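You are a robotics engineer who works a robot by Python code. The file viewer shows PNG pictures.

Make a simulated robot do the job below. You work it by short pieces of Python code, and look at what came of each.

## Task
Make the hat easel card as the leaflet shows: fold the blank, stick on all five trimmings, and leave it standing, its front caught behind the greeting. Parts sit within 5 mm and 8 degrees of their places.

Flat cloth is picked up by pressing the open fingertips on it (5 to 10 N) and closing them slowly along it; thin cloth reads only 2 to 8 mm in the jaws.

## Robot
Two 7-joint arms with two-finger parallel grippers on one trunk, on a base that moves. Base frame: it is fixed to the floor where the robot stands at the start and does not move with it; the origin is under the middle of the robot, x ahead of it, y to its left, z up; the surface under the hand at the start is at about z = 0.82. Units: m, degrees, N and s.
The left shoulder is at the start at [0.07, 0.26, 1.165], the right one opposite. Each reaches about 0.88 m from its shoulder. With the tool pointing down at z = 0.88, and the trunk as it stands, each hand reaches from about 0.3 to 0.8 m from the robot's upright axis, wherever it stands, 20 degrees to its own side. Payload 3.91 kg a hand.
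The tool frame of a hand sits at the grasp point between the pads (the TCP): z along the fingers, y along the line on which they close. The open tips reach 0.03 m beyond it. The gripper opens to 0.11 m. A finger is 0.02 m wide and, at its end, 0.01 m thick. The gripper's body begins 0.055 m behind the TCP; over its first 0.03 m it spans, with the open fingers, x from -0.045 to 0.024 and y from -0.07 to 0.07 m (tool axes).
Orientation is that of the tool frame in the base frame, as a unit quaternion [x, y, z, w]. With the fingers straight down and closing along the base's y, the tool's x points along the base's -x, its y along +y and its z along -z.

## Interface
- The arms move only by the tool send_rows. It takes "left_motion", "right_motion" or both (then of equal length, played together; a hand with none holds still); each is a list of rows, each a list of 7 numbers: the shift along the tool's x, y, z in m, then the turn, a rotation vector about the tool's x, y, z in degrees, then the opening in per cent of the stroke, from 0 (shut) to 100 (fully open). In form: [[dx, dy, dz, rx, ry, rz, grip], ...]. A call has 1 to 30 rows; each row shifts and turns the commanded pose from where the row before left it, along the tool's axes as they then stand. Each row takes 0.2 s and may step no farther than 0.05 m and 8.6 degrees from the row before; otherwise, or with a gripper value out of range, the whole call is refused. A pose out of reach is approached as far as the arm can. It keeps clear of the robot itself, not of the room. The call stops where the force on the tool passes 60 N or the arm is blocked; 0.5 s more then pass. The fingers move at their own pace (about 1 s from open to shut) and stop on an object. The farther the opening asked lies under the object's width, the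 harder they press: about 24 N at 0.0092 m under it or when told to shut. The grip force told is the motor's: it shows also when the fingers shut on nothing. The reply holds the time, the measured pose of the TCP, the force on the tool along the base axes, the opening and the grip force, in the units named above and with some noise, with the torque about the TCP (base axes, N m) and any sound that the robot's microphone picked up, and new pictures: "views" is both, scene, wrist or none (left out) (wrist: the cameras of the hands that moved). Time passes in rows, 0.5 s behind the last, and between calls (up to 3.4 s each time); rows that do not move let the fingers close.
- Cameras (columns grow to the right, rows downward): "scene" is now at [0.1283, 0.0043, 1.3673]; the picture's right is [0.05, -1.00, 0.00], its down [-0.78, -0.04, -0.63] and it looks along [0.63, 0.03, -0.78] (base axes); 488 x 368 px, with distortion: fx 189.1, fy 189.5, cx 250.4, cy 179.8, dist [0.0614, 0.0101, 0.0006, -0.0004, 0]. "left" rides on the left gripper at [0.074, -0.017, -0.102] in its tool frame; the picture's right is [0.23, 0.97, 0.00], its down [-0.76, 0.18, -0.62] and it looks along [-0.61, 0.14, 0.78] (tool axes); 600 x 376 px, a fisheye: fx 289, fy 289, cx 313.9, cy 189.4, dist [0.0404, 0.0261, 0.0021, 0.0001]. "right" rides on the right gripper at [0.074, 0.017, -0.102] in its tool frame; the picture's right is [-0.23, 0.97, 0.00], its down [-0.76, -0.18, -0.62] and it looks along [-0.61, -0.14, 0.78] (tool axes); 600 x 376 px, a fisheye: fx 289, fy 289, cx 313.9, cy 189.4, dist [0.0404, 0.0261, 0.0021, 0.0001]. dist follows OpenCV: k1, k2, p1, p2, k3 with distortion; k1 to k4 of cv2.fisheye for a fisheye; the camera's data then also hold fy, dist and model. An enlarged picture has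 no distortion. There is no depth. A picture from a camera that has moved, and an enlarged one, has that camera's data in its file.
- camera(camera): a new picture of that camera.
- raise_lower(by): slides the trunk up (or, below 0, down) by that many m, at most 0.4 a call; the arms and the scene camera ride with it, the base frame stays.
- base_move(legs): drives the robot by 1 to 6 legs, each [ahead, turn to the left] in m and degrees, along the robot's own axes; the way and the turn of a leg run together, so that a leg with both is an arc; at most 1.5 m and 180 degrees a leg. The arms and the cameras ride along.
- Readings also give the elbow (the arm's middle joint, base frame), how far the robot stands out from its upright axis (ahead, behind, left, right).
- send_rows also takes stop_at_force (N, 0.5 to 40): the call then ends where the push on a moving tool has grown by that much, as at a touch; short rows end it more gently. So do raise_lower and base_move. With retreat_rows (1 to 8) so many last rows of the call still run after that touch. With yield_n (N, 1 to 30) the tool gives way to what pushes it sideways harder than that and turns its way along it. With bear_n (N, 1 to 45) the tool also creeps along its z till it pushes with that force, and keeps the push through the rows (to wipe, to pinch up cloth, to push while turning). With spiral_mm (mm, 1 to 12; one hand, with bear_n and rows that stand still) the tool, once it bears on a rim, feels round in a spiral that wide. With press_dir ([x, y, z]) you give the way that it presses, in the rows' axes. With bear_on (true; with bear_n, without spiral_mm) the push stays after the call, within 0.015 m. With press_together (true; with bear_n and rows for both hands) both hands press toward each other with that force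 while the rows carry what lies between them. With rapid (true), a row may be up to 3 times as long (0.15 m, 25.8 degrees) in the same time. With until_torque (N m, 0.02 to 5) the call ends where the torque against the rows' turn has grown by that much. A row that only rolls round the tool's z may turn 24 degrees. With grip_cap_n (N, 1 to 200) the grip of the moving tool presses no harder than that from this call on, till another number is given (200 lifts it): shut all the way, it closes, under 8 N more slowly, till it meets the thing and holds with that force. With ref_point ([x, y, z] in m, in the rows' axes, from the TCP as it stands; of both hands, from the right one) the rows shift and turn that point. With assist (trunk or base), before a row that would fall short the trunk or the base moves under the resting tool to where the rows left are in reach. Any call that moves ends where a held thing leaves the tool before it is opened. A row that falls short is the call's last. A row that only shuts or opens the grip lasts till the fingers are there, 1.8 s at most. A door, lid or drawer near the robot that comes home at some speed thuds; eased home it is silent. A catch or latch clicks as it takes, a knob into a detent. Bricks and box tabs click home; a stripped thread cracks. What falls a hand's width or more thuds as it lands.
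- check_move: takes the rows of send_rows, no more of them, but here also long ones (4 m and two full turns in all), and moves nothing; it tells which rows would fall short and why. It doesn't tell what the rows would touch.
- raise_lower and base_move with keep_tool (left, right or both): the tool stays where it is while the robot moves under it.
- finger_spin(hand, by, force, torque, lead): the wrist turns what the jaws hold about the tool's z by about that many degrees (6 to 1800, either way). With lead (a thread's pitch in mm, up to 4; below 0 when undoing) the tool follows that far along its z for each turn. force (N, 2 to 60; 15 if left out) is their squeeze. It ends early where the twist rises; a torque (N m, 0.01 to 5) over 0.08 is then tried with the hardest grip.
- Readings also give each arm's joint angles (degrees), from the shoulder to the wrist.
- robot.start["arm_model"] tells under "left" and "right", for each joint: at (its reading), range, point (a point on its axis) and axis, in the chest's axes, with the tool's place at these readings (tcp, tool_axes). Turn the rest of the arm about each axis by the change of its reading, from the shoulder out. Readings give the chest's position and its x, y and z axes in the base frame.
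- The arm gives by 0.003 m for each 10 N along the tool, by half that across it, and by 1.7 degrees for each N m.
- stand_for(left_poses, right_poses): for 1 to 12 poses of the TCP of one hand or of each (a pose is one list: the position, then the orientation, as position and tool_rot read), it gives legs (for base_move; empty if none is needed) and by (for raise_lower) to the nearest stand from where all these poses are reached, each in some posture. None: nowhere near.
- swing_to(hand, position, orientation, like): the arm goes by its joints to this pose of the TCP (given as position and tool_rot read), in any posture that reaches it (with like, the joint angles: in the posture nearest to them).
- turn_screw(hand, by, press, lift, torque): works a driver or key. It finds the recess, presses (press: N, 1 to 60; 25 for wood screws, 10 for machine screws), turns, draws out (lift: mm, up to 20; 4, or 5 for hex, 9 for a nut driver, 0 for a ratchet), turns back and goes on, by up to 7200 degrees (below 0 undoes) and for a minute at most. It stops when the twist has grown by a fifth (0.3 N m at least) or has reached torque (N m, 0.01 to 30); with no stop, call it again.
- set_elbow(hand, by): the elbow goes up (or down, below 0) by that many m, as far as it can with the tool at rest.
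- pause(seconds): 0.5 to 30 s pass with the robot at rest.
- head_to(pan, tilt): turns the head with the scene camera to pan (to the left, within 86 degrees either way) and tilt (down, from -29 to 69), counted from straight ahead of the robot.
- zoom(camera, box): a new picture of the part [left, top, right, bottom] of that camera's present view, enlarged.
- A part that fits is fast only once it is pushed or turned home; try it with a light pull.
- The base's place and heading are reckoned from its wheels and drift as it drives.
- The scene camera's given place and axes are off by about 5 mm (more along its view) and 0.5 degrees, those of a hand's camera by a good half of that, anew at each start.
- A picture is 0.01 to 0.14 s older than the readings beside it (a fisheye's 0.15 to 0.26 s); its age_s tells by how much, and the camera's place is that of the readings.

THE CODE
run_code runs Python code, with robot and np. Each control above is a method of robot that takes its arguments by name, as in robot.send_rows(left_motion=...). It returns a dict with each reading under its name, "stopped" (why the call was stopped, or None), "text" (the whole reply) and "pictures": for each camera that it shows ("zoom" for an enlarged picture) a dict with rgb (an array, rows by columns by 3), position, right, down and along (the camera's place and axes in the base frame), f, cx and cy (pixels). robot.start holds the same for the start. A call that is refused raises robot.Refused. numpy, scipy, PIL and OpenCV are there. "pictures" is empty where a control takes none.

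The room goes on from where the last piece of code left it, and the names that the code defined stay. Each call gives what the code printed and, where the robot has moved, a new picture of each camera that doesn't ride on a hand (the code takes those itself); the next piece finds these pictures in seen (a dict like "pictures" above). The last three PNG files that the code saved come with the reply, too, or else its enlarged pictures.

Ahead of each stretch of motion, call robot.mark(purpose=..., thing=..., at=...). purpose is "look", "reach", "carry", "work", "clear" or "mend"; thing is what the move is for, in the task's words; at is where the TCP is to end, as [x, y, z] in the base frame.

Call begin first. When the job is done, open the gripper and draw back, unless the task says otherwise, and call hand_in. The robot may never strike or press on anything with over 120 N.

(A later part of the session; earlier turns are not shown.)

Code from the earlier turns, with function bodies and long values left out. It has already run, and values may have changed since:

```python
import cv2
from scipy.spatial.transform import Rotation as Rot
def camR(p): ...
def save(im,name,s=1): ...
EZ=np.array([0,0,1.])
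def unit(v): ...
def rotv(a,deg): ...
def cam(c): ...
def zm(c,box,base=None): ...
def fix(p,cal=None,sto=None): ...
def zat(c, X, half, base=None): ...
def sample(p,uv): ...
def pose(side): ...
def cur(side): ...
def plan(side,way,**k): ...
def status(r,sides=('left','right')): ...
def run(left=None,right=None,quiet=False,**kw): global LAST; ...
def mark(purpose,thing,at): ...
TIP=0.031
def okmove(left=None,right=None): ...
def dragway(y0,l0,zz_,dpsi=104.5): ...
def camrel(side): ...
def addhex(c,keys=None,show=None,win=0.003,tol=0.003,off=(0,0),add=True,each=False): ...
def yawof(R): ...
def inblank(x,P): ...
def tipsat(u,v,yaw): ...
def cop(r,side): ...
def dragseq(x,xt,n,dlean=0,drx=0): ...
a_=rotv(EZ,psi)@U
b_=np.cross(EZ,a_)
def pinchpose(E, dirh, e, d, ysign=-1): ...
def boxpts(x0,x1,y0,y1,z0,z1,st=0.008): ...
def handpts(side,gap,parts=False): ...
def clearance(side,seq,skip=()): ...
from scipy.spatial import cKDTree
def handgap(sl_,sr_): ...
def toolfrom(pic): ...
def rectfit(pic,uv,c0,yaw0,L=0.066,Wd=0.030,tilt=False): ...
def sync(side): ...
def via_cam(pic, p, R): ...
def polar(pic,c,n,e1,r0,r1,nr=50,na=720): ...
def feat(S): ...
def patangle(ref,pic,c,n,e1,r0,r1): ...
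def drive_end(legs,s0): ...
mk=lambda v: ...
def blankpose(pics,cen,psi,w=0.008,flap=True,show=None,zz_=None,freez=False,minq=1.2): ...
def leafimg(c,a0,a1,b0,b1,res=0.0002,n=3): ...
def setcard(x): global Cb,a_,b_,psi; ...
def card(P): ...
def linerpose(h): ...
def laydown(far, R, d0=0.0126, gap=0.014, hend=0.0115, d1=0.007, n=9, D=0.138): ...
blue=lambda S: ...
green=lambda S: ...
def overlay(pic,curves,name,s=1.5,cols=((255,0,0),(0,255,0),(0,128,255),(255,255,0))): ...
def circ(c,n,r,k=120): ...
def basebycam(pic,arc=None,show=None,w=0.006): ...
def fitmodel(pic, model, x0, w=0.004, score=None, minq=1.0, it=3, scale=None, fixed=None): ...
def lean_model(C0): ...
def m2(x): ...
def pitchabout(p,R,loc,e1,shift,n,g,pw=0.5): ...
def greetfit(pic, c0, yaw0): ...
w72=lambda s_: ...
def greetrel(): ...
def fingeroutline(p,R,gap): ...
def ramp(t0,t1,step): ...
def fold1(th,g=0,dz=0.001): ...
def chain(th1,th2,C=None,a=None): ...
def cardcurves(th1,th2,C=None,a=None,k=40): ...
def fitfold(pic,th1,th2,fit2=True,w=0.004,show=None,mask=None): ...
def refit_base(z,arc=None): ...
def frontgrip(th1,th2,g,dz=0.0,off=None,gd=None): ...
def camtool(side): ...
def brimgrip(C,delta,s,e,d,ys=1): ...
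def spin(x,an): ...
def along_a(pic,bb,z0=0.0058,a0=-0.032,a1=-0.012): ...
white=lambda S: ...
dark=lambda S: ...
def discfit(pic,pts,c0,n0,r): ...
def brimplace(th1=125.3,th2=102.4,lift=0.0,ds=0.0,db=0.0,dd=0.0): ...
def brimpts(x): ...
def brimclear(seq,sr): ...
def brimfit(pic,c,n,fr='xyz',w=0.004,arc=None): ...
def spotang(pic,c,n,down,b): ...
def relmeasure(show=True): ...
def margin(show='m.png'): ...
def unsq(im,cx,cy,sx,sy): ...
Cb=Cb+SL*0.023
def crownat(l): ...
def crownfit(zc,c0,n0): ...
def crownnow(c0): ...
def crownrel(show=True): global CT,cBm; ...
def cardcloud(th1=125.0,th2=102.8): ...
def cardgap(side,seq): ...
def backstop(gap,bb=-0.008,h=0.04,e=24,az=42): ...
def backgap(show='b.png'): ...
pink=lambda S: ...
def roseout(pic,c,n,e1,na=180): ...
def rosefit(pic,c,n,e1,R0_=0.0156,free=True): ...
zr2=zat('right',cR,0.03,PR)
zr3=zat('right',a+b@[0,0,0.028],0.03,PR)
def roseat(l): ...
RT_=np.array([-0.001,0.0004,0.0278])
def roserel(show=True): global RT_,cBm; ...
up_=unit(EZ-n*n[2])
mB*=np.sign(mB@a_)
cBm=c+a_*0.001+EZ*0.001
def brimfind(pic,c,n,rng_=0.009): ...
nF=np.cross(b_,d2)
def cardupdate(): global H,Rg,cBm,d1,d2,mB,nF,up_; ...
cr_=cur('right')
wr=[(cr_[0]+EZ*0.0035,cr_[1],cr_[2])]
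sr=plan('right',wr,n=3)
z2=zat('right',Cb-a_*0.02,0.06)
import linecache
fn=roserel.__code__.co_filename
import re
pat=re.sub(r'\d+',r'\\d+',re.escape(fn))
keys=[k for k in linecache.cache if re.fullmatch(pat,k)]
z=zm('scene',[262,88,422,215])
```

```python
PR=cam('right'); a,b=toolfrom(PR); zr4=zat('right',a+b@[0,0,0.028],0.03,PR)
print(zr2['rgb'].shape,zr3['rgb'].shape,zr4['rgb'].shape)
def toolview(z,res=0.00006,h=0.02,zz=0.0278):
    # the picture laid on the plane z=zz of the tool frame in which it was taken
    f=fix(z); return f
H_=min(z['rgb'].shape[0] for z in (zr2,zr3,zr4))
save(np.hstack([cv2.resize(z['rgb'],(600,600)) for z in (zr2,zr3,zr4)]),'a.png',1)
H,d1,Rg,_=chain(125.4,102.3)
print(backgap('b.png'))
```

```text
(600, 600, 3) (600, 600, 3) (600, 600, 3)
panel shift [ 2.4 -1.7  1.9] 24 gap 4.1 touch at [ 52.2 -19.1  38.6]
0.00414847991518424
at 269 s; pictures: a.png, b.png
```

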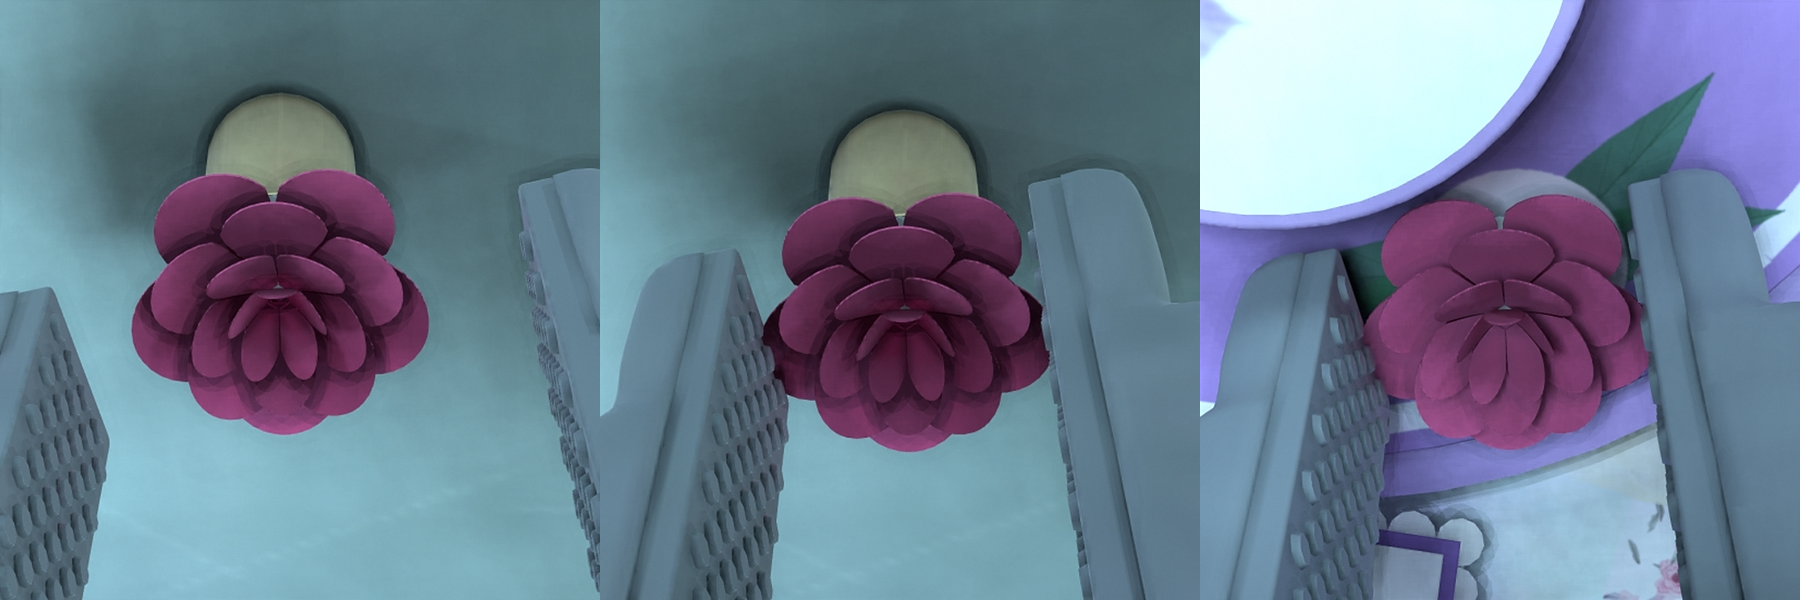

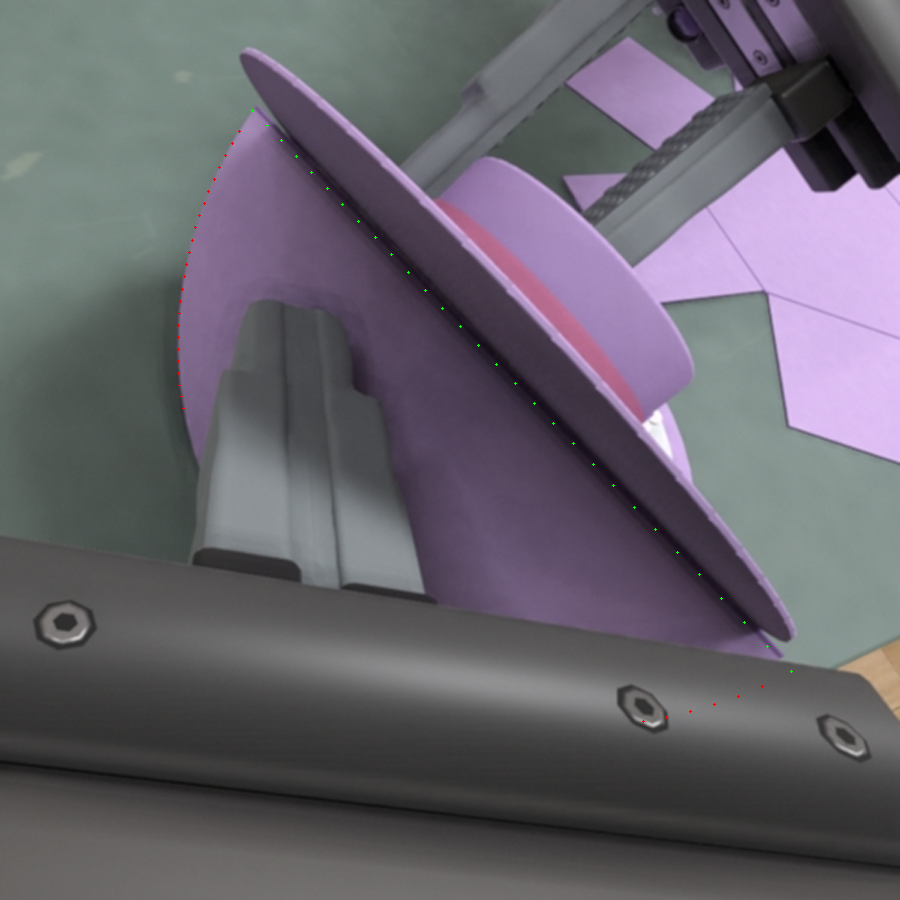

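```python
def intool(z):
    # the zoom's camera in the tool frame (the hand camera rides rigidly)
    f=fix(z); t,Q=camtool('right'); Bf=fix(dict(z,right=z['baseR'][:,0],down=z['baseR'][:,1],along=z['baseR'][:,2])) if False else None
    return f
for z in (zr3,zr4): print(z['f'],z['cx'],z['cy'],(camR(z)@z['baseR']).round(4))
```

```text
1461.3 302.1 544.6 [[ 1. -0.  0.]
 [-0.  1.  0.]
 [ 0.  0.  1.]]
1461.3 302.1 544.6 [[ 1.  0.  0.]
 [ 0.  1. -0.]
 [ 0. -0.  1.]]
at 269 s; pictures: none, as the robot has not moved
```

```python
from scipy.ndimage import gaussian_filter1d
t_,Q_=camtool('right')   # X_cam = t_ + Q_ @ X_tool
def pt(X,z=zr3): c=t_+X@Q_.T; return np.stack([z['f']*c[...,0]/c[...,2]+z['cx'],z['f']*c[...,1]/c[...,2]+z['cy']],-1)
def outline(z,c0,ans):
    rr=np.linspace(95,160,261); uv=c0+rr[None,:,None]*np.stack([np.cos(ans),np.sin(ans)],-1)[:,None]
    S=sample(z,uv); s=(S[...,0]-S[...,1])/(S[...,0]+S[...,1]+20); out=[]
    for k in range(len(ans)):
        m=np.where(s[k]>0.15)[0]
        if not len(m) or m.max()>245 or m.max()<14: out.append(np.nan); continue
        j=m.max(); g=np.linalg.norm(gaussian_filter1d(S[k],3,axis=0,order=1),axis=1); lo=max(j-12,1); jj=lo+g[lo:j+12].argmax()
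        a1,b1,c1=g[jj-1:jj+2]; out.append(rr[jj]+0.25*np.clip(0.5*(a1-c1)/min(a1-2*b1+c1,-1e-9),-1,1))
    return np.array(out)
c0=np.array([304.,320.]); ans=np.radians(np.arange(0,360,3.)); r3=outline(zr3,c0,ans); r4=outline(zr4,c0,ans)
print({int(np.degrees(x)+.5):round(float(d),1) for x,d in zip(ans,r4-r3) if np.isfinite(d)})
# inner features by patch matching of edge images
def edges(z):
    g=cv2.GaussianBlur(np.log(z['rgb'][...,0].astype(np.float32)+10),(0,0),1.2); return np.hypot(cv2.Sobel(g,cv2.CV_32F,1,0),cv2.Sobel(g,cv2.CV_32F,0,1))**0.5
E3,E4=edges(zr3),edges(zr4)
for nm,(x,y,h) in {'notch far':(301,208,20),'ring2 top':(301,235,22),'centre':(304,305,24),'inner near':(304,385,26),'near tip':(308,440,22),'nl':(245,420,22),'nr':(372,415,22),'fl':(205,225,24),'fr':(400,220,24)}.items():
    T=E3[y-h:y+h,x-h:x+h]; M=cv2.matchTemplate(E4[y-h-8:y+h+8,x-h-8:x+h+8],T,cv2.TM_CCOEFF_NORMED); Mu=cv2.resize(M,None,fx=10,fy=10,interpolation=cv2.INTER_CUBIC)
    j=np.unravel_index(Mu.argmax(),Mu.shape); print(nm,round((j[1]-4.5)/10-8,1),round((j[0]-4.5)/10-8,1),round(float(Mu.max()),2))
for nm,X in {'far':[-0.0136,0.009,0.0278],'near':[0.0146,0,0.0278],'centre':[-0.001,0,0.022]}.items():
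    X=np.array(X); C=np.array([-0.001,0.0004,0.0278]); print(nm,pt(X).round(0),'1 deg about y',(pt(C+rotv(np.array([0,1.,0]),1)@(X-C))-pt(X)).round(2),'about x',(pt(C+rotv(np.array([1.,0,0]),1)@(X-C))-pt(X)).round(2))
```

```text
{0: -0.9, 3: -0.8, 6: -0.8, 9: -1.0, 12: -0.8, 15: -0.7, 18: -0.4, 21: 2.1, 24: -1.1, 27: -1.4, 30: -2.5, 33: -1.2, 36: -2.2, 39: 0.1, 42: -0.1, 45: -0.1, 48: -0.2, 51: -0.5, 54: -0.7, 57: -0.5, 60: -0.9, 63: -1.2, 66: -1.3, 69: -1.7, 72: -1.9, 75: -1.8, 78: -2.0, 81: -2.2, 84: -2.1, 87: -2.1, 90: -2.2, 93: -2.2, 96: -2.1, 99: -2.0, 102: -2.0, 105: 1.1, 108: 1.9, 111: -0.6, 114: -0.3, 117: -0.3, 120: -0.4, 123: -0.4, 126: -0.3, 129: -0.2, 132: 0.0, 135: -0.4, 138: 0.4, 141: -0.6, 144: -0.6, 147: -0.7, 150: -0.8, 153: 1.9, 156: 0.1, 159: -0.8, 162: -0.8, 165: -1.5, 168: -0.6, 171: -0.6, 174: -0.3, 177: 0.4, 180: 0.2, 183: 0.2, 186: -0.5, 189: -0.3, 192: -2.6, 195: -2.6, 198: 6.4, 201: 1.8, 204: 1.9, 207: 1.1, 210: 0.5, 213: 0.0, 216: -0.2, 219: -0.4, 222: -1.2, 225: -3.1, 228: -3.6, 231: -3.5, 234: -3.9, 237: -4.4, 240: -2.0, 243: -2.4, 246: -2.0, 249: -2.1, 252: -1.9, 255: -0.5, 258: -0.2, 261: -1.6, 264: -1.6, 270: 0.8, 273: 0.5, 276: 0.9, 279: 0.8, 282: 0.7, 285: 0.1, 288: 0.3, 291: 0.5, 294: 0.2, 297: 0.1, 300: -0.9, 303: -1.9, 306: -1.5, 309: -1.6, 312: -1.0, 315: 0.6, 318: 1.3, 321: 1.7, 324: 2.0, 327: -0.2, 330: -0.1, 333: -0.1, 336: 0.6, 339: -2.8, 342: -2.5, 345: 0.1, 348: 1.5, 351: 1.4, 354: -0.9, 357: -0.4}
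notch far 0.4 2.8 0.46
ring2 top 0.1 3.6 0.8
centre -0.3 3.2 0.49
inner near -0.2 1.4 0.49
near tip 2.3 -2.4 0.36
nl 0.6 0.4 0.51
nr -0.5 -0.2 0.64
fl 1.4 3.4 0.69
fr -0.5 -8.4 0.65
far [411. 405.] 1 deg about y [-0.13 -1.13] about x [-0.1  -0.76]
near [267. 185.] 1 deg about y [-0.04  1.23] about x [-0.    0.03]
centre [304. 351.] 1 deg about y [0.23 0.84] about x [ 0.98 -0.17]
at 269 s; pictures: none, as the robot has not moved
```

```python
cardupdate(); e_=roserel(False)
PL=cam('left'); aL,bL=toolfrom(PL); cl=cur('left'); print('left cmd',card(cl[0]),'meas',card(pose('left')[0]),'by camera',card(aL))
D=handpts('left',0,parts=True); C=cardcloud(125.3,102.6)
for nm,dv in {'now':0*EZ,'8':-mB*0.008,'9.5':-mB*0.0095,'9.5,low':-mB*0.0095-d1*0.004}.items():
    out={}
    for k,v in D.items():
        P=aL+dv+v@bL.T; dd,ii=cKDTree(C['brim']).query(P); out[k]=(int(dd.min()*1000),card(P[dd.argmin()]).round().tolist())
    print(nm,out,clearance('left',[(aL+dv,bL,0)],['card']))
save(PL['rgb'],'l.png',1.5)
```

```text
base moved [-0. -0.  0.] (32, 32, 0.08)
brim [28.6  1.3 60.8] yaw 108.2 slope 48.3 (105, 104, 0.05)
by right [30.2  1.2 60.4] (77, 74, 0.04)
petal ring rel. spot up,b,n [-1.3  1.2  9.1] (by the spot itself [-0.8  1.1] (31, 28, 0.04) ) phase -20.8 [15.4 15.6 15.  15.8 15.1] in tool [-0.9  0.3 27.8] tilt [0.4 2.1] brim [30.1  1.2 60.5] (76, 73, 0.04)
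left cmd [75.9 -5.2 58.7] meas [77.7 -7.5 59.7] by camera [76.8 -9.1 60.2]
now {'f+': (12, [47.0, -25.0, 57.0]), 'f-': (18, [54.0, -32.0, 57.0]), 'body': (10, [74.0, 51.0, 104.0]), 'wrist': (85, [118.0, 101.0, 138.0]), 'cam': (57, [113.0, 35.0, 149.0])} {'table': (24, 0), 'rack': (30, 0)}
8 {'f+': (11, [40.0, -25.0, 52.0]), 'f-': (16, [48.0, -32.0, 52.0]), 'body': (5, [67.0, 51.0, 100.0]), 'wrist': (80, [112.0, 101.0, 133.0]), 'cam': (49, [107.0, 35.0, 144.0])} {'table': (19, 0), 'rack': (34, 0)}
9.5 {'f+': (10, [39.0, -25.0, 51.0]), 'f-': (16, [46.0, -32.0, 51.0]), 'body': (4, [66.0, 51.0, 99.0]), 'wrist': (79, [110.0, 101.0, 132.0]), 'cam': (48, [105.0, 35.0, 143.0])} {'table': (19, 0), 'rack': (35, 0)}
9.5,low {'f+': (14, [41.0, -25.0, 48.0]), 'f-': (20, [49.0, -32.0, 48.0]), 'body': (4, [63.0, 56.0, 96.0]), 'wrist': (79, [113.0, 101.0, 129.0]), 'cam': (47, [108.0, 35.0, 140.0])} {'table': (15, 0), 'rack': (34, 0)}
at 269 s; pictures: l.png
```

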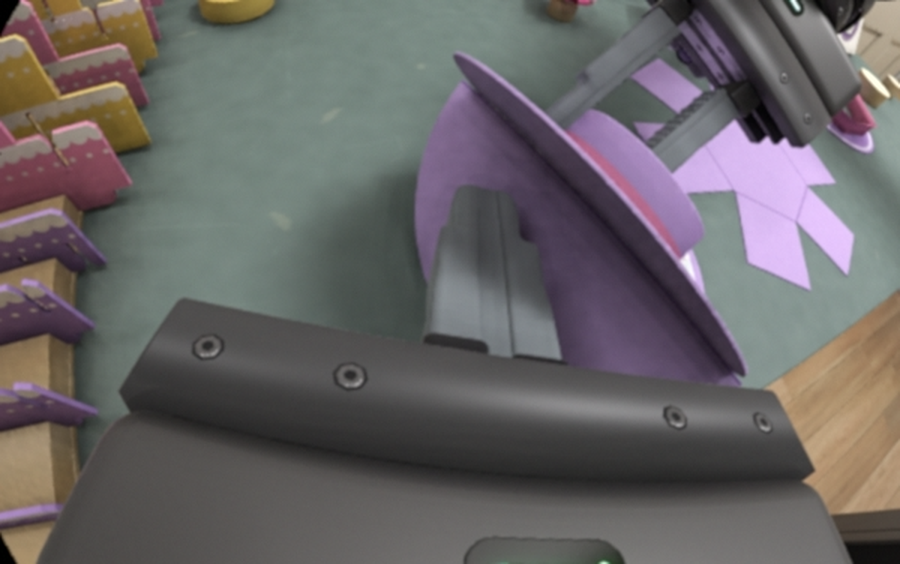

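```python
MT=-(rotv(np.array([0,1.,0]),2.2)@rotv(np.array([1.,0,0]),-0.3)@np.array([0,0,1.]))   # the rose's axis in the tool
RBT=np.array([-0.0007,0.0004,0.0339])
PR=cam('right'); a,b=toolfrom(PR); n=e_[3]; nT=rotv(b_,0.0)@n
nT=unit(n-up_*np.radians(0.4))      # the front steepens a little under load
m=b@MT; print('rose tilt now',np.degrees([m@up_-n@up_,m@b_-n@b_]).round(1))
dR=rotv(nT,2.0)@Rot.from_rotvec(np.cross(m,nT)).as_matrix()
pc,Rc_,g=cur('right'); Rn=dR@Rc_; piv=pc+Rc_@RBT+up_*0.0012-b_*0.0011+nF*0.0003
sr=plan('right',[(piv-Rn@RBT,Rn,g)],n=5)
cl=cur('left'); tip=cl[0]+cl[1]@np.array([0,0,TIP]); RL=rotv(EZ,-4)@cl[1]; pL=tip-mB*0.0095-RL@np.array([0,0,TIP])
off=aL-cl[0]
for k,v in D.items():
    P=pL+off+v@(rotv(EZ,-4)@bL).T; print(k,int(cKDTree(C['brim']).query(P)[0].min()*1000),end='; ')
P=pL+off+np.vstack([D['f+'],D['f-']])@(rotv(EZ,-4)@bL).T; P0=aL+np.vstack([D['f+'],D['f-']])@bL.T; print('tip advance',((P0-Rg)@mB).min()*1000-((P-Rg)@mB).min()*1000)
sl=plan('left',[(pL,RL,0)],n=5); print(clearance('left',sl,['card']),okmove(left=sl,right=sr))
mark('mend','rose: press on',sr[-1][0])
r=run(left=sl+[sl[-1]]*2,right=sr+[sr[-1]]*2)
cardupdate(); e_=roserel(); print(backgap('b.png'))
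z=zat('scene',cBm-EZ*0.02,0.12); save(z['rgb'],'s.png',1.3)
```

```text
rose tilt now [-1.7  1.4]
f+ 11; f- 16; body 6; wrist 81; cam 50; tip advance 8.909855305824763
{'table': (17, 4), 'rack': (29, 4)} (True, 'every row is in reach')
left uvz [0.5028 0.7134 0.8738] err mm [1.9 1.6 0.9] deg 0.32 F [0.1, 0.11, 1.33] T [-0.03, -0.03, 0.03] gap 0.0001 18.9 q [53.9, 41.4, -87.0, 88.9, -9.2, 9.8, -123.8]
right uvz [0.5533 0.6313 0.8774] err mm [-0.  -0.1 -0.1] deg 0.41 F [-0.05, -0.03, 0.1] T [0.0, 0.01, 0.02] gap 0.0285 18.7 q [61.6, 20.1, -83.1, 85.1, -36.9, -11.9, -143.6]
t 270.3 stopped None chest z 1.2624 ["left joints allow a turn about the tool's z of: [70.0, -330.0]", "right joints allow a turn about the tool's z of: [360.0, -60.0]"]
base moved [-1.5  0.4  0. ] (32, 32, 0.05)
brim [28.4  1.2 60.7] yaw 107.7 slope 48.3 (104, 103, 0.06)
by right [31.6  0.5 60.2] (77, 73, 0.05)
petal ring rel. spot up,b,n [ 1.4 -0.3  8.2] (by the spot itself [ 1.8 -0.3] (15, 14, 0.06) ) phase -18.1 [15.6 15.1 15.1 15.6 14.9] in tool [-1.3  0.5 27.8] tilt [1.5 0.5] brim [31.5  0.5 60.2] (75, 74, 0.04)
panel shift [-1.8 -5.1 -1.1] 25 gap 2.0 touch at [ 47.9 -19.1  33.8]
0.002034853795316085
at 270 s; pictures: scene, a.png, b.png, s.png
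```

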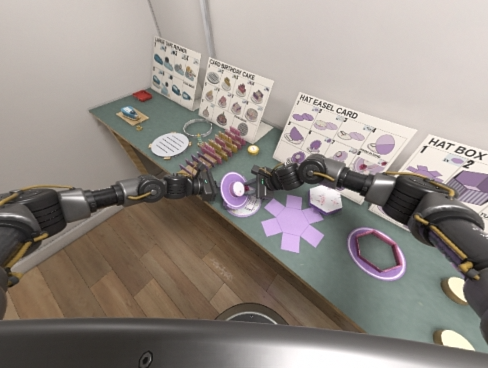

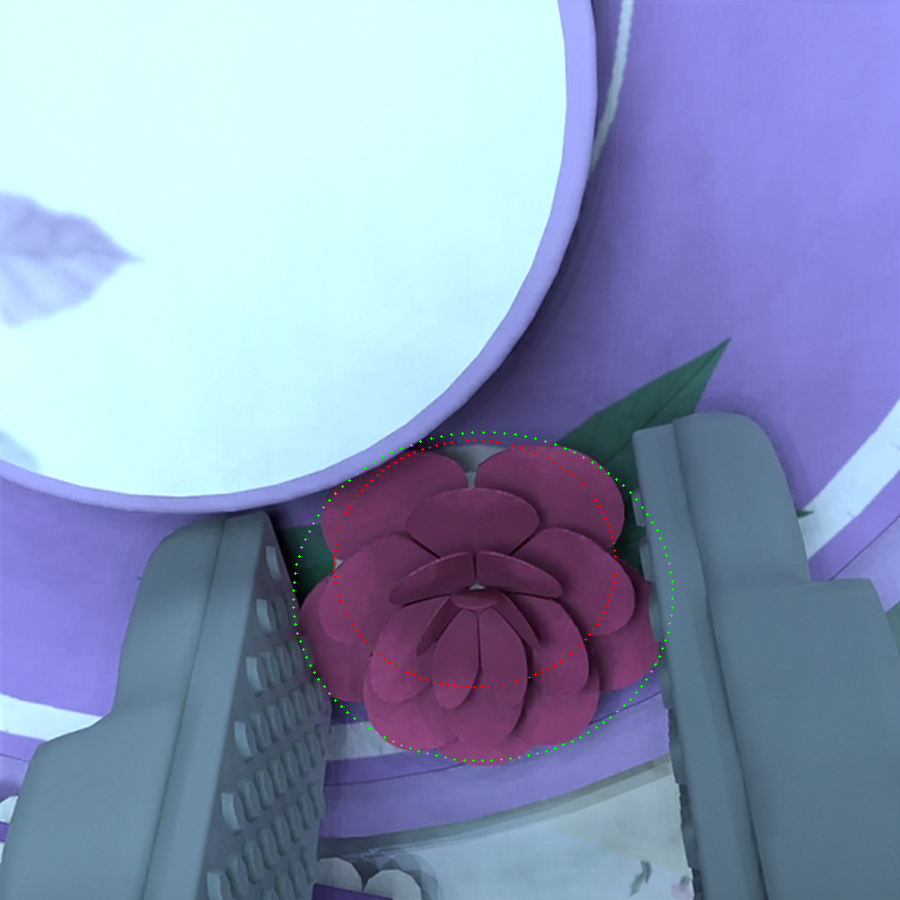

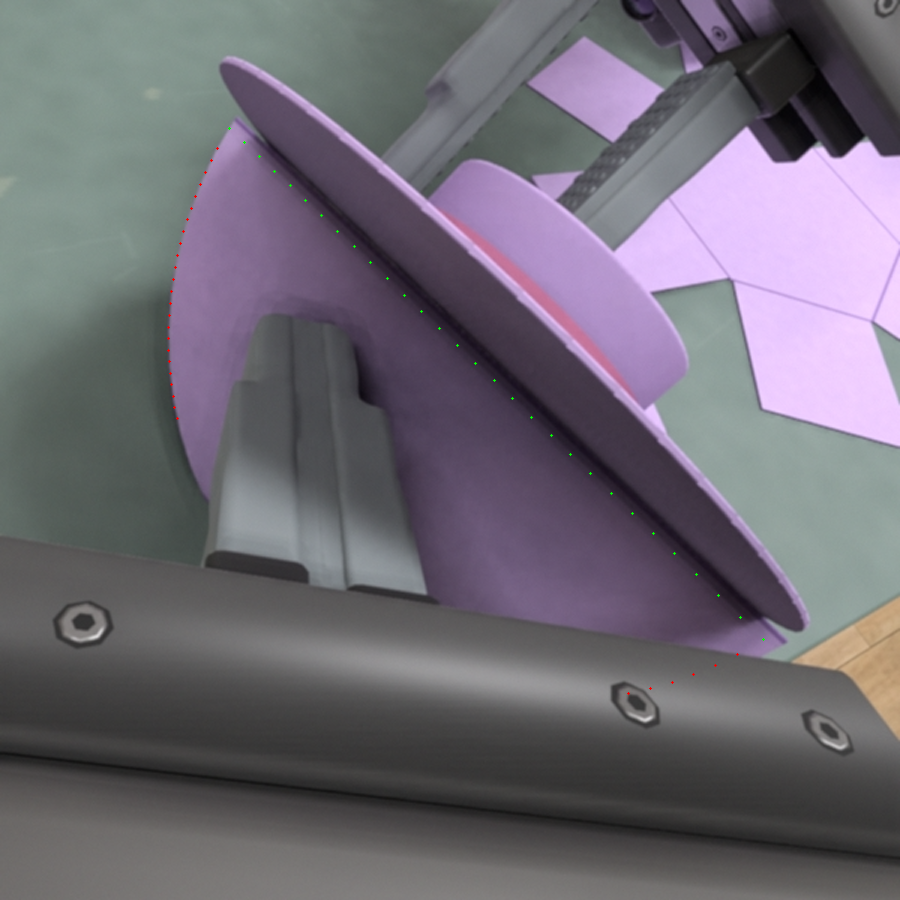

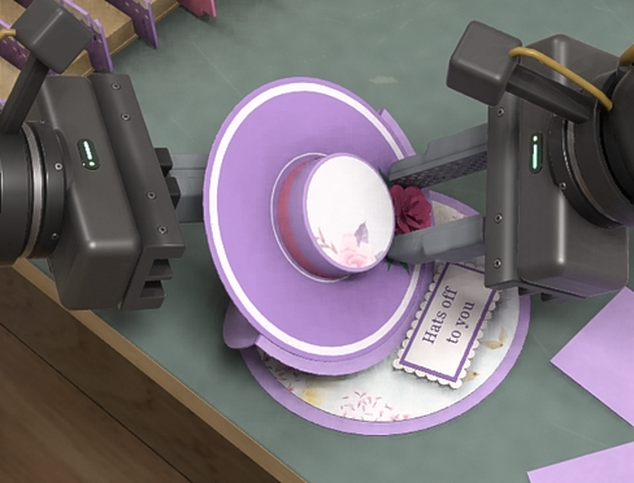

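```python
pc,Rc_,g=cur('right'); p1=pc-nF*0.003-up_*0.0011+b_*0.0002
mark('mend','rose: press on',pc-nF*0.005)
r=run(right=[((pc+p1)/2,Rc_,g)]+[(p1,Rc_,g)]*19,bear_n=14); status(r,['left'])
F=np.array(r['right_mean force']); print('F n',F@nF,'up',F@up_,'b',F@b_,'now',np.array(r['right_force'])@nF, r['right_force'], r['left_force'])
cardupdate(); e_=roserel()
z=zat('scene',cBm-EZ*0.02,0.12); save(z['rgb'],'s.png',1.3)
def rosetilt():
    PR=cam('right'); a,b=toolfrom(PR); z4=zm('right',BOX3,PR) if 'BOX3' in globals() else zat('right',a+b@[0,0,0.028],0.03,PR); E4=edges(z4); out={}
    d=outline(z4,c0,ans)-r3; A=np.degrees(ans)
    out['bottom']=round(float(np.nanmedian(d[(A>76)&(A<100)])),1)
    for nm,(x,y,h) in {'ring2 top':(301,235,22),'centre':(304,305,24),'inner':(304,385,26)}.items():
        T=E3[y-h:y+h,x-h:x+h]; M=cv2.matchTemplate(E4[y-h-10:y+h+10,x-h-10:x+h+10],T,cv2.TM_CCOEFF_NORMED); Mu=cv2.resize(M,None,fx=10,fy=10,interpolation=cv2.INTER_CUBIC)
        j=np.unravel_index(Mu.argmax(),Mu.shape); out[nm]=(round((j[1]-4.5)/10-10,1),round((j[0]-4.5)/10-10,1))
    print('rose in hand, px against the grasp',out,z4['cx'],z4['cy']); return z4
z5=rosetilt()
```

```text
right uvz [0.5511 0.638  0.8762] err mm [-0.1  5.4  1.5] deg 0.36 F [0.48, -6.32, 12.46] T [0.19, -0.02, -0.03] gap 0.0285 19.0 q [61.6, 18.9, -83.3, 83.2, -36.3, -11.1, -144.5]
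t 274.5 stopped None chest z 1.2621 ["right joints allow a turn about the tool's z of: [340.0, -60.0]"]
left uvz [0.5007 0.7138 0.8765] err mm [-0.   2.5  3.6] deg 0.17 F [-0.43, 3.7, 0.93] T [0.03, -0.01, 0.02] gap 0.0001 19.1 q [54.0, 41.6, -87.1, 89.0, -9.2, 9.6, -123.8]
t 274.5 stopped None chest z 1.2621 ["right joints allow a turn about the tool's z of: [340.0, -60.0]"]
F n 13.02385418334064 up 5.078505410453319 b -0.11137776742636486 now 13.812194126249251 [1.5, -6.3, 13.6] [-1.0, 4.4, 2.2]
base moved [1.8 0.1 0. ] (32, 32, 0.06)
brim [29.8  1.1 61.4] yaw 108.9 slope 50.2 (105, 104, 0.06)
by right [31.8  0.1 62. ] (74, 73, 0.04)
petal ring rel. spot up,b,n [ 1.1 -1.6  4.9] (by the spot itself [ 1.5 -1.7] (12, 10, 0.09) ) phase -16.5 [15.7 14.  15.5 14.8 14.4] in tool [-2.2  0.7 27.8] tilt [3.3 1.3] brim [31.8  0.1 62. ] (75, 74, 0.04)
rose in hand, px against the grasp {'bottom': 0.0, 'ring2 top': (np.float64(-0.4), np.float64(10.4)), 'centre': (np.float64(-0.4), np.float64(9.1)), 'inner': (np.float64(0.2), np.float64(7.4))} 302.1 544.6
at 275 s; pictures: scene, a.png, s.png
```

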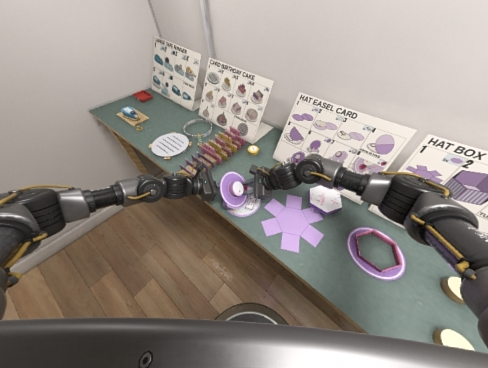

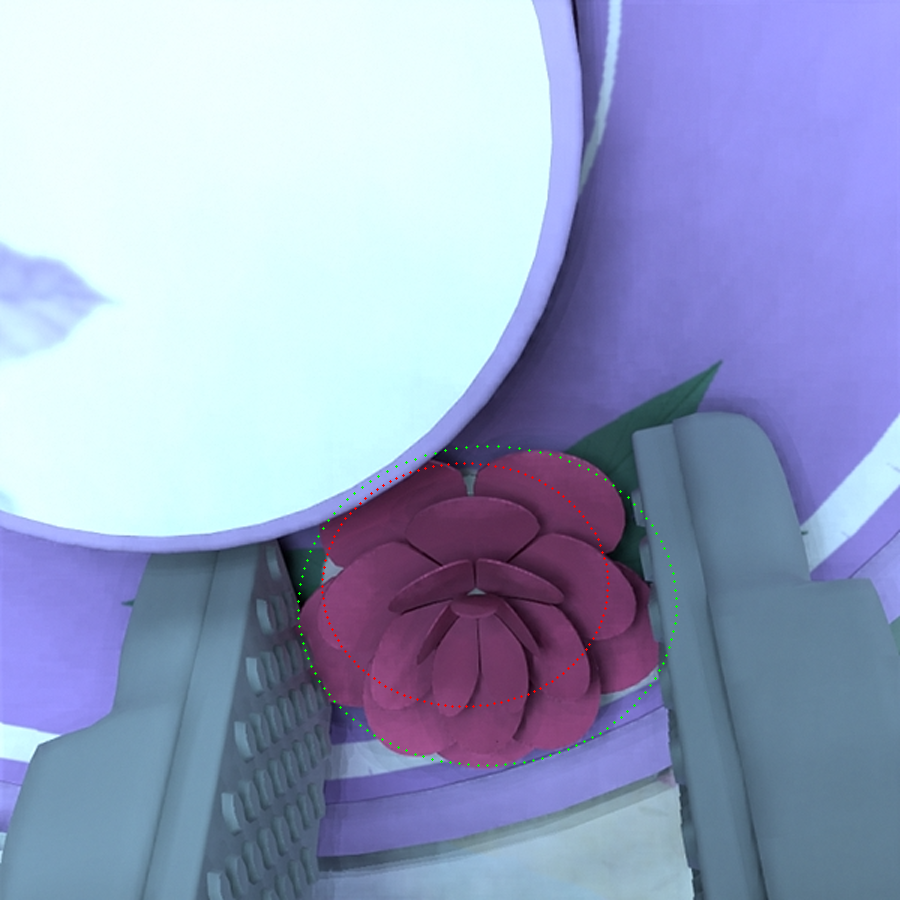

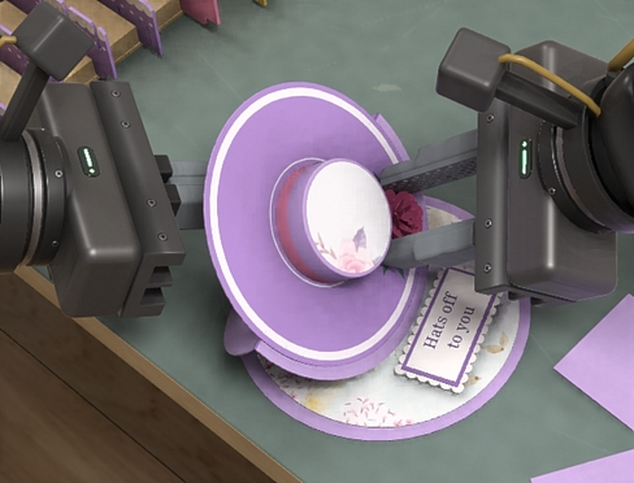

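```python
sync('right'); pc,Rc_,g=cur('right')
mark('mend','rose: try the bond',pc+nF*0.005)
r=run(right=[(pc+up_*0.0008*min(1,(k+1)/5),Rc_,g) for k in range(10)],bear_n=2); F=np.array(r['right_force']); print('F n',F@nF,'up',F@up_,'b',F@b_); status(r,['left'])
cBm=cBm+nF*0.002
e_=roserel(False); z6=rosetilt()
pl,Rl,_=cur('left'); r=run(left=[(pl+mB*0.001*k,Rl,0) for k in (1.5,3.5,6,7,7,7)]); status(r,['right'])
cardupdate(); e_=roserel(); z7=rosetilt()
z=zat('scene',cBm-EZ*0.02,0.12); save(z['rgb'],'s.png',1.3)
```

```text
right uvz [0.5519 0.6353 0.8756] err mm [ 0.1 -3.3 -1.2] deg 0.5 F [1.22, -0.29, 3.26] T [0.02, -0.02, -0.02] gap 0.0285 18.6 q [61.8, 19.2, -83.3, 83.9, -36.9, -11.4, -144.0]
t 276.7 stopped None chest z 1.2627 ["right joints allow a turn about the tool's z of: [360.0, -60.0]"]
F n 4.0389898325875055 up 2.1011543813609945 b -0.6646137208501295
left uvz [0.502  0.7132 0.8748] err mm [1.1 1.6 1.9] deg 0.35 F [-1.86, 1.28, 2.27] T [-0.02, -0.01, 0.0] gap 0.0001 18.9 q [54.0, 41.5, -87.0, 88.9, -9.3, 9.9, -123.8]
t 276.7 stopped None chest z 1.2627 ["right joints allow a turn about the tool's z of: [360.0, -60.0]"]
petal ring rel. spot up,b,n [ 1.1 -1.6  4.9] (by the spot itself [ 1.4 -1.7] (12, 9, 0.12) ) phase -17.0 [15.7 14.1 15.5 15.  14.6] in tool [-2.2  0.7 27.8] tilt [2.5 1.2] brim [29.8  0.9 60.4] (74, 73, 0.04)
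rose in hand, px against the grasp {'bottom': 0.4, 'ring2 top': (np.float64(-0.8), np.float64(10.4)), 'centre': (np.float64(-0.7), np.float64(8.9)), 'inner': (np.float64(0.2), np.float64(6.8))} 302.1 544.6
left uvz [0.5006 0.7184 0.8785] err mm [1.4 1.2 1.5] deg 0.37 F [-0.28, 0.09, 0.28] T [0.02, 0.0, 0.0] gap 0.0001 18.8 q [54.3, 42.0, -86.9, 89.0, -9.5, 10.3, -123.6]
t 278.0 stopped None chest z 1.2627 ["left joints allow a turn about the tool's z of: [70.0, -330.0]"]
right uvz [0.5517 0.6356 0.8756] err mm [-0.1 -3.  -1.2] deg 0.52 F [0.39, -0.43, 3.42] T [0.02, -0.01, -0.03] gap 0.0285 18.9 q [61.8, 19.2, -83.3, 83.9, -36.9, -11.3, -144.0]
t 278.0 stopped None chest z 1.2627 ["left joints allow a turn about the tool's z of: [70.0, -330.0]"]
base moved [-0.9  0.6  0. ] (32, 32, 0.06)
brim [28.6  1.4 61.1] yaw 108.9 slope 49.0 (105, 103, 0.04)
by right [30.9  0.5 60.4] (76, 74, 0.04)
petal ring rel. spot up,b,n [ 1.1 -1.5  5. ] (by the spot itself [ 1.5 -1.6] (11, 9, 0.13) ) phase -17.0 [15.8 14.2 15.5 15.  14.6] in tool [-2.2  0.7 27.8] tilt [2.5 1.2] brim [30.9  0.5 60.4] (74, 74, 0.04)
rose in hand, px against the grasp {'bottom': 0.7, 'ring2 top': (np.float64(-0.8), np.float64(9.1)), 'centre': (np.float64(-0.7), np.float64(8.6)), 'inner': (np.float64(0.1), np.float64(6.6))} 302.1 544.6
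at 278 s; pictures: scene, a.png, s.png
```

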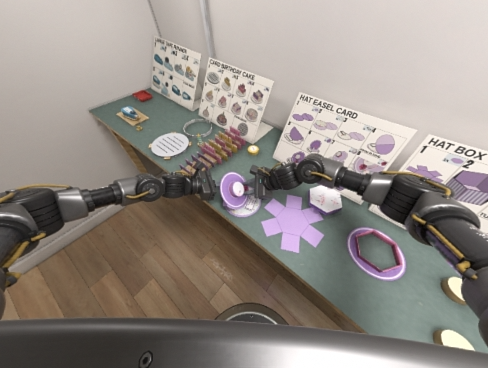

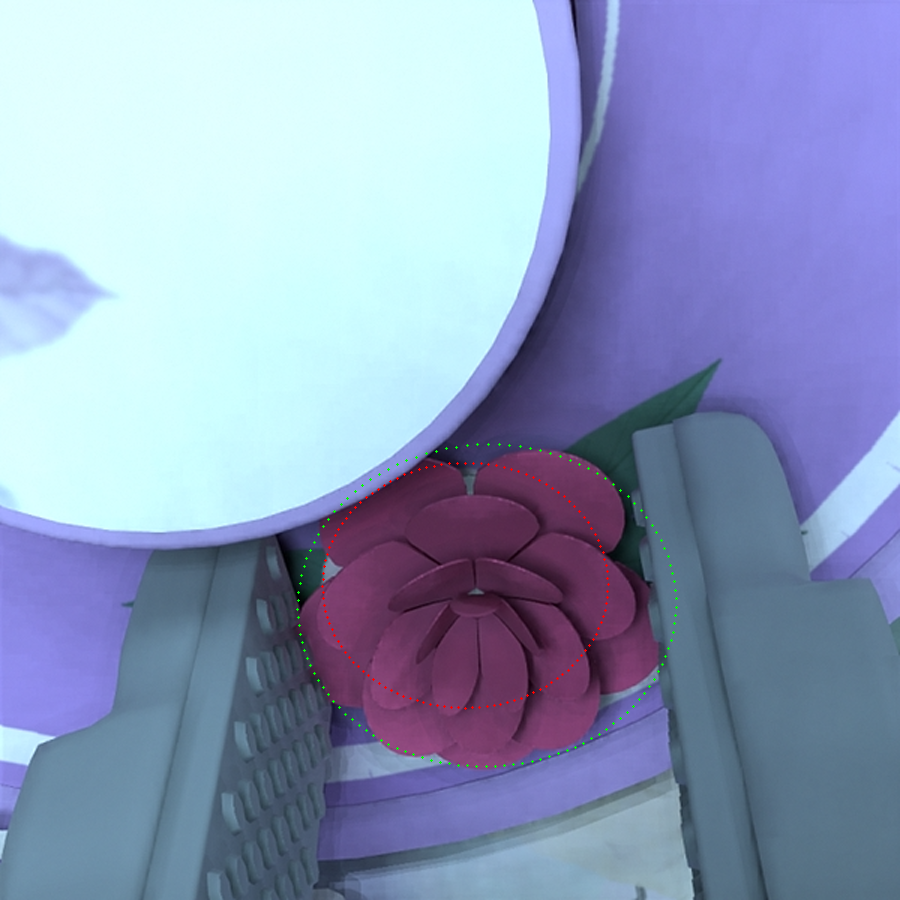

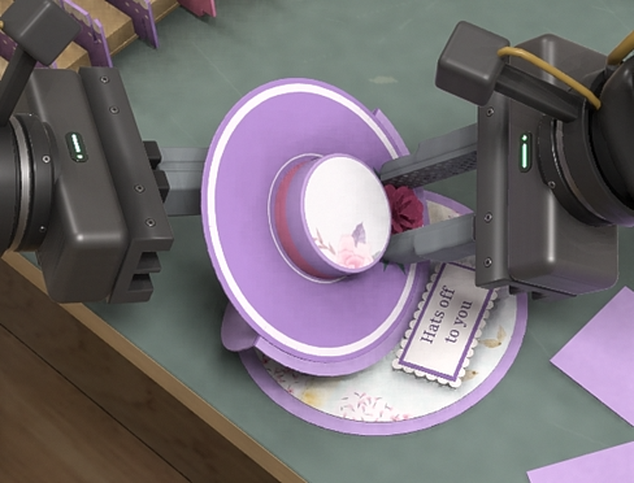

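```python
sync('right'); pc,Rc_,g=cur('right'); p0r=pose('right')[0]
mark('mend','rose: try the bond',pc+EZ*0.004)
r=run(right=[(pc+EZ*0.001*k,Rc_,g) for k in (1,2,3,4,4,4,4)]); F=np.array(r['right_mean force']); print('F',F,'moved',(pose('right')[0]-p0r)*1000)
cBm=cBm+EZ*0.0015
e_=roserel(); z8=rosetilt()
z=zat('scene',cBm-EZ*0.02,0.12); save(z['rgb'],'s.png',1.3)
z2=zat('right',Cb-a_*0.02,0.06); save(z2['rgb'],'r.png',1.3)
```

```text
right uvz [0.5523 0.6344 0.8775] err mm [ 0.3 -1.3 -2.1] deg 0.24 F [0.12, -0.12, -0.3] T [0.01, 0.01, -0.01] gap 0.0285 19.0 q [62.1, 19.4, -83.2, 84.3, -37.4, -11.4, -143.6]
t 279.5 stopped None chest z 1.2629 ["right joints allow a turn about the tool's z of: [360.0, -60.0]"]
F [ 0.12 -0.12 -0.3 ] moved [ 0.3 -1.3  1.9]
petal ring rel. spot up,b,n [ 1.8 -1.5  6.9] (by the spot itself [ 2.2 -1.5] (14, 12, 0.07) ) phase -17.9 [15.6 14.9 15.3 15.3 14.8] in tool [-1.8  0.5 27.8] tilt [1.9 1.1] brim [30.5 -0.2 61.3] (75, 74, 0.04)
rose in hand, px against the grasp {'bottom': 0.9, 'ring2 top': (np.float64(-0.7), np.float64(9.0)), 'centre': (np.float64(-0.8), np.float64(8.6)), 'inner': (np.float64(-0.2), np.float64(6.6))} 302.1 544.6
at 280 s; pictures: scene, a.png, s.png, r.png
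```

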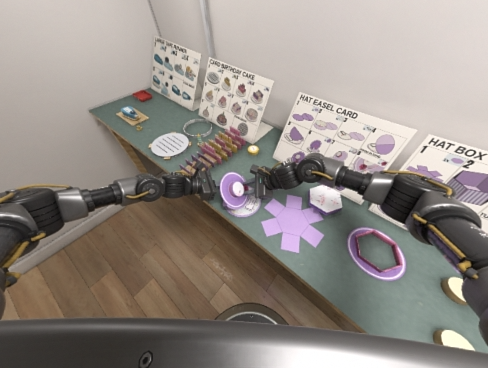

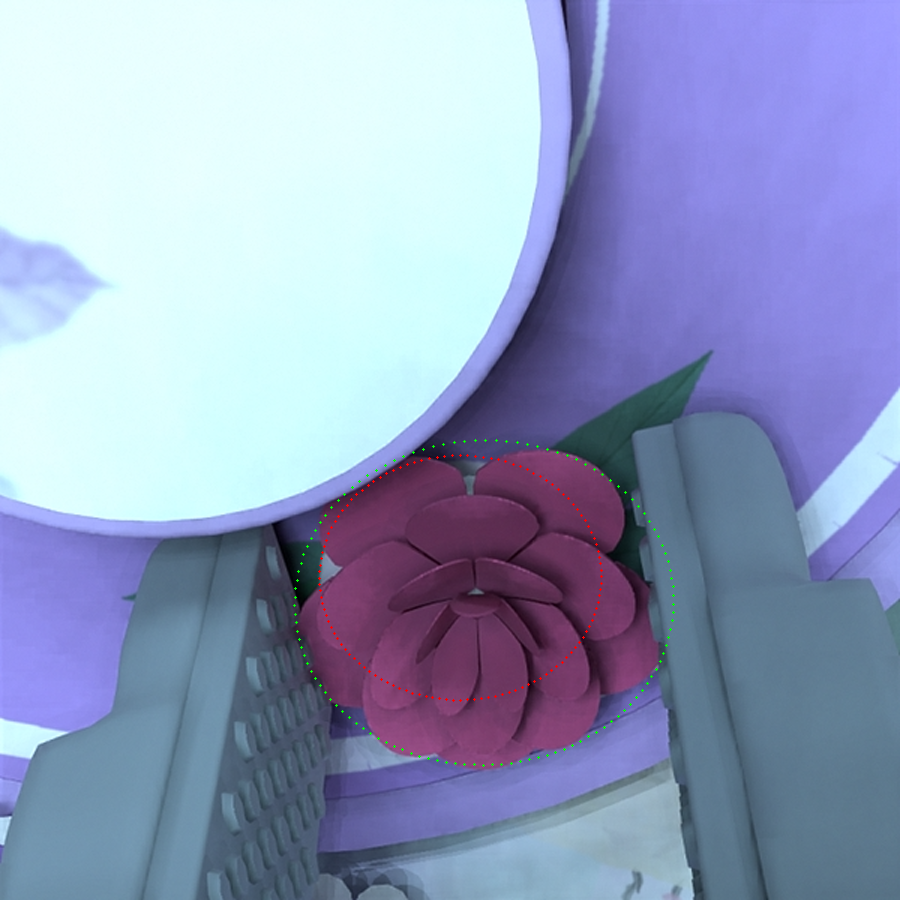

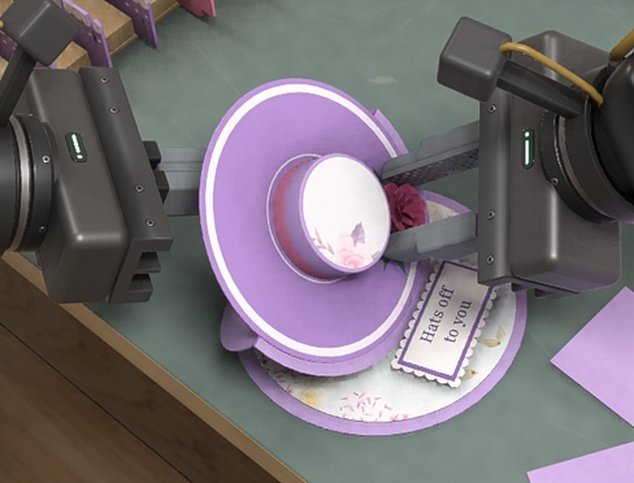

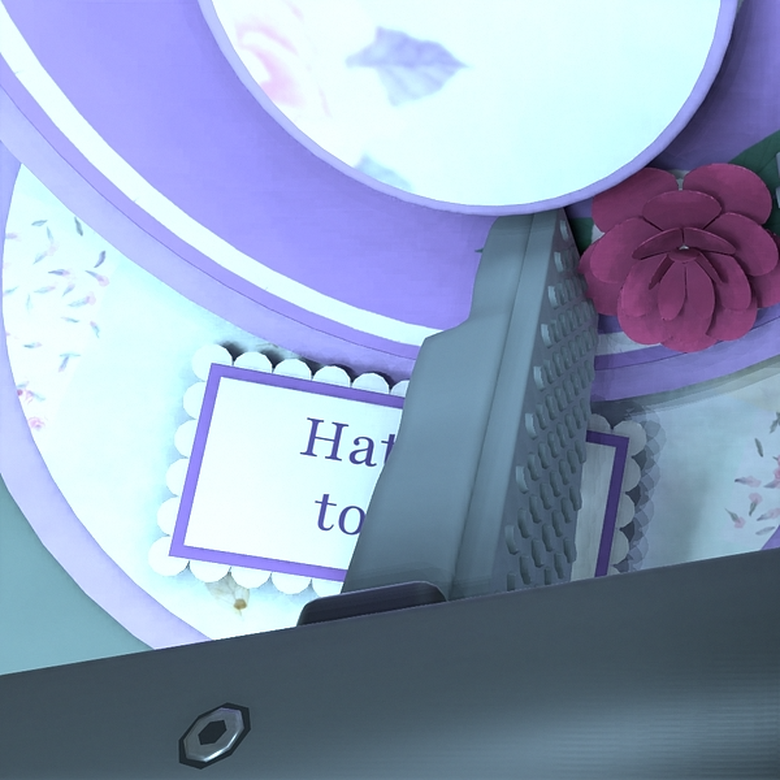

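```python
MT=-(rotv(np.array([0,1.,0]),3.1)@rotv(np.array([1.,0,0]),-0.2)@np.array([0,0,1.])); RBT=np.array([-0.0007,0.0004,0.0329])
PR=cam('right'); a,b=toolfrom(PR); n=e_[3]; nT=unit(n-up_*np.radians(0.4)); m=b@MT; print('rose tilt now',np.degrees([m@up_-n@up_,m@b_-n@b_]).round(1))
dR=Rot.from_rotvec(np.cross(m,nT)).as_matrix()
sync('right'); pc,Rc_,g=cur('right'); Rn=dR@Rc_; piv=pc+Rc_@RBT-up_*0.0022+b_*0.0012+nF*0.0003
sr=plan('right',[(piv-Rn@RBT,Rn,g)],n=4)
pl,Rl,_=cur('left'); sl=plan('left',[(pl-mB*0.0062,Rl,0)],n=4)
mark('mend','rose: press on',sr[-1][0]-nF*0.003)
r=run(left=sl+[sl[-1]]*2,right=sr+[sr[-1]]*2)
cardupdate(); e_=roserel()
```

```text
rose tilt now [-1.  -0.1]
left uvz [0.5022 0.7137 0.8751] err mm [1.4 1.3 1.7] deg 0.46 F [0.12, 0.07, 1.03] T [-0.01, 0.04, -0.01] gap 0.0001 18.7 q [53.9, 41.6, -87.0, 89.0, -9.2, 9.9, -123.8]
right uvz [0.5515 0.6335 0.8774] err mm [0.1 0.9 1.1] deg 0.17 F [-0.58, 0.04, 0.24] T [-0.05, 0.04, 0.01] gap 0.0285 19.0 q [62.1, 19.4, -83.4, 84.6, -37.7, -11.9, -143.4]
t 280.8 stopped None chest z 1.2629 ["left joints allow a turn about the tool's z of: [70.0, -340.0]", "right joints allow a turn about the tool's z of: [360.0, -60.0]"]
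base moved [0.3 0.1 0. ] (32, 32, 0.04)
brim [28.4  1.2 60.7] yaw 108.9 slope 48.3 (104, 104, 0.05)
by right [29.1  1.2 60.1] (75, 71, 0.05)
petal ring rel. spot up,b,n [ 0.2 -0.   7. ] (by the spot itself [0.1 1.3] (23, 16, 0.32) ) phase -17.7 [15.6 15.  15.2 15.4 14.9] in tool [-1.8  0.5 27.8] tilt [2.4 1.3] brim [29.1  1.1 60.1] (75, 70, 0.05)
at 281 s; pictures: scene, a.png
```

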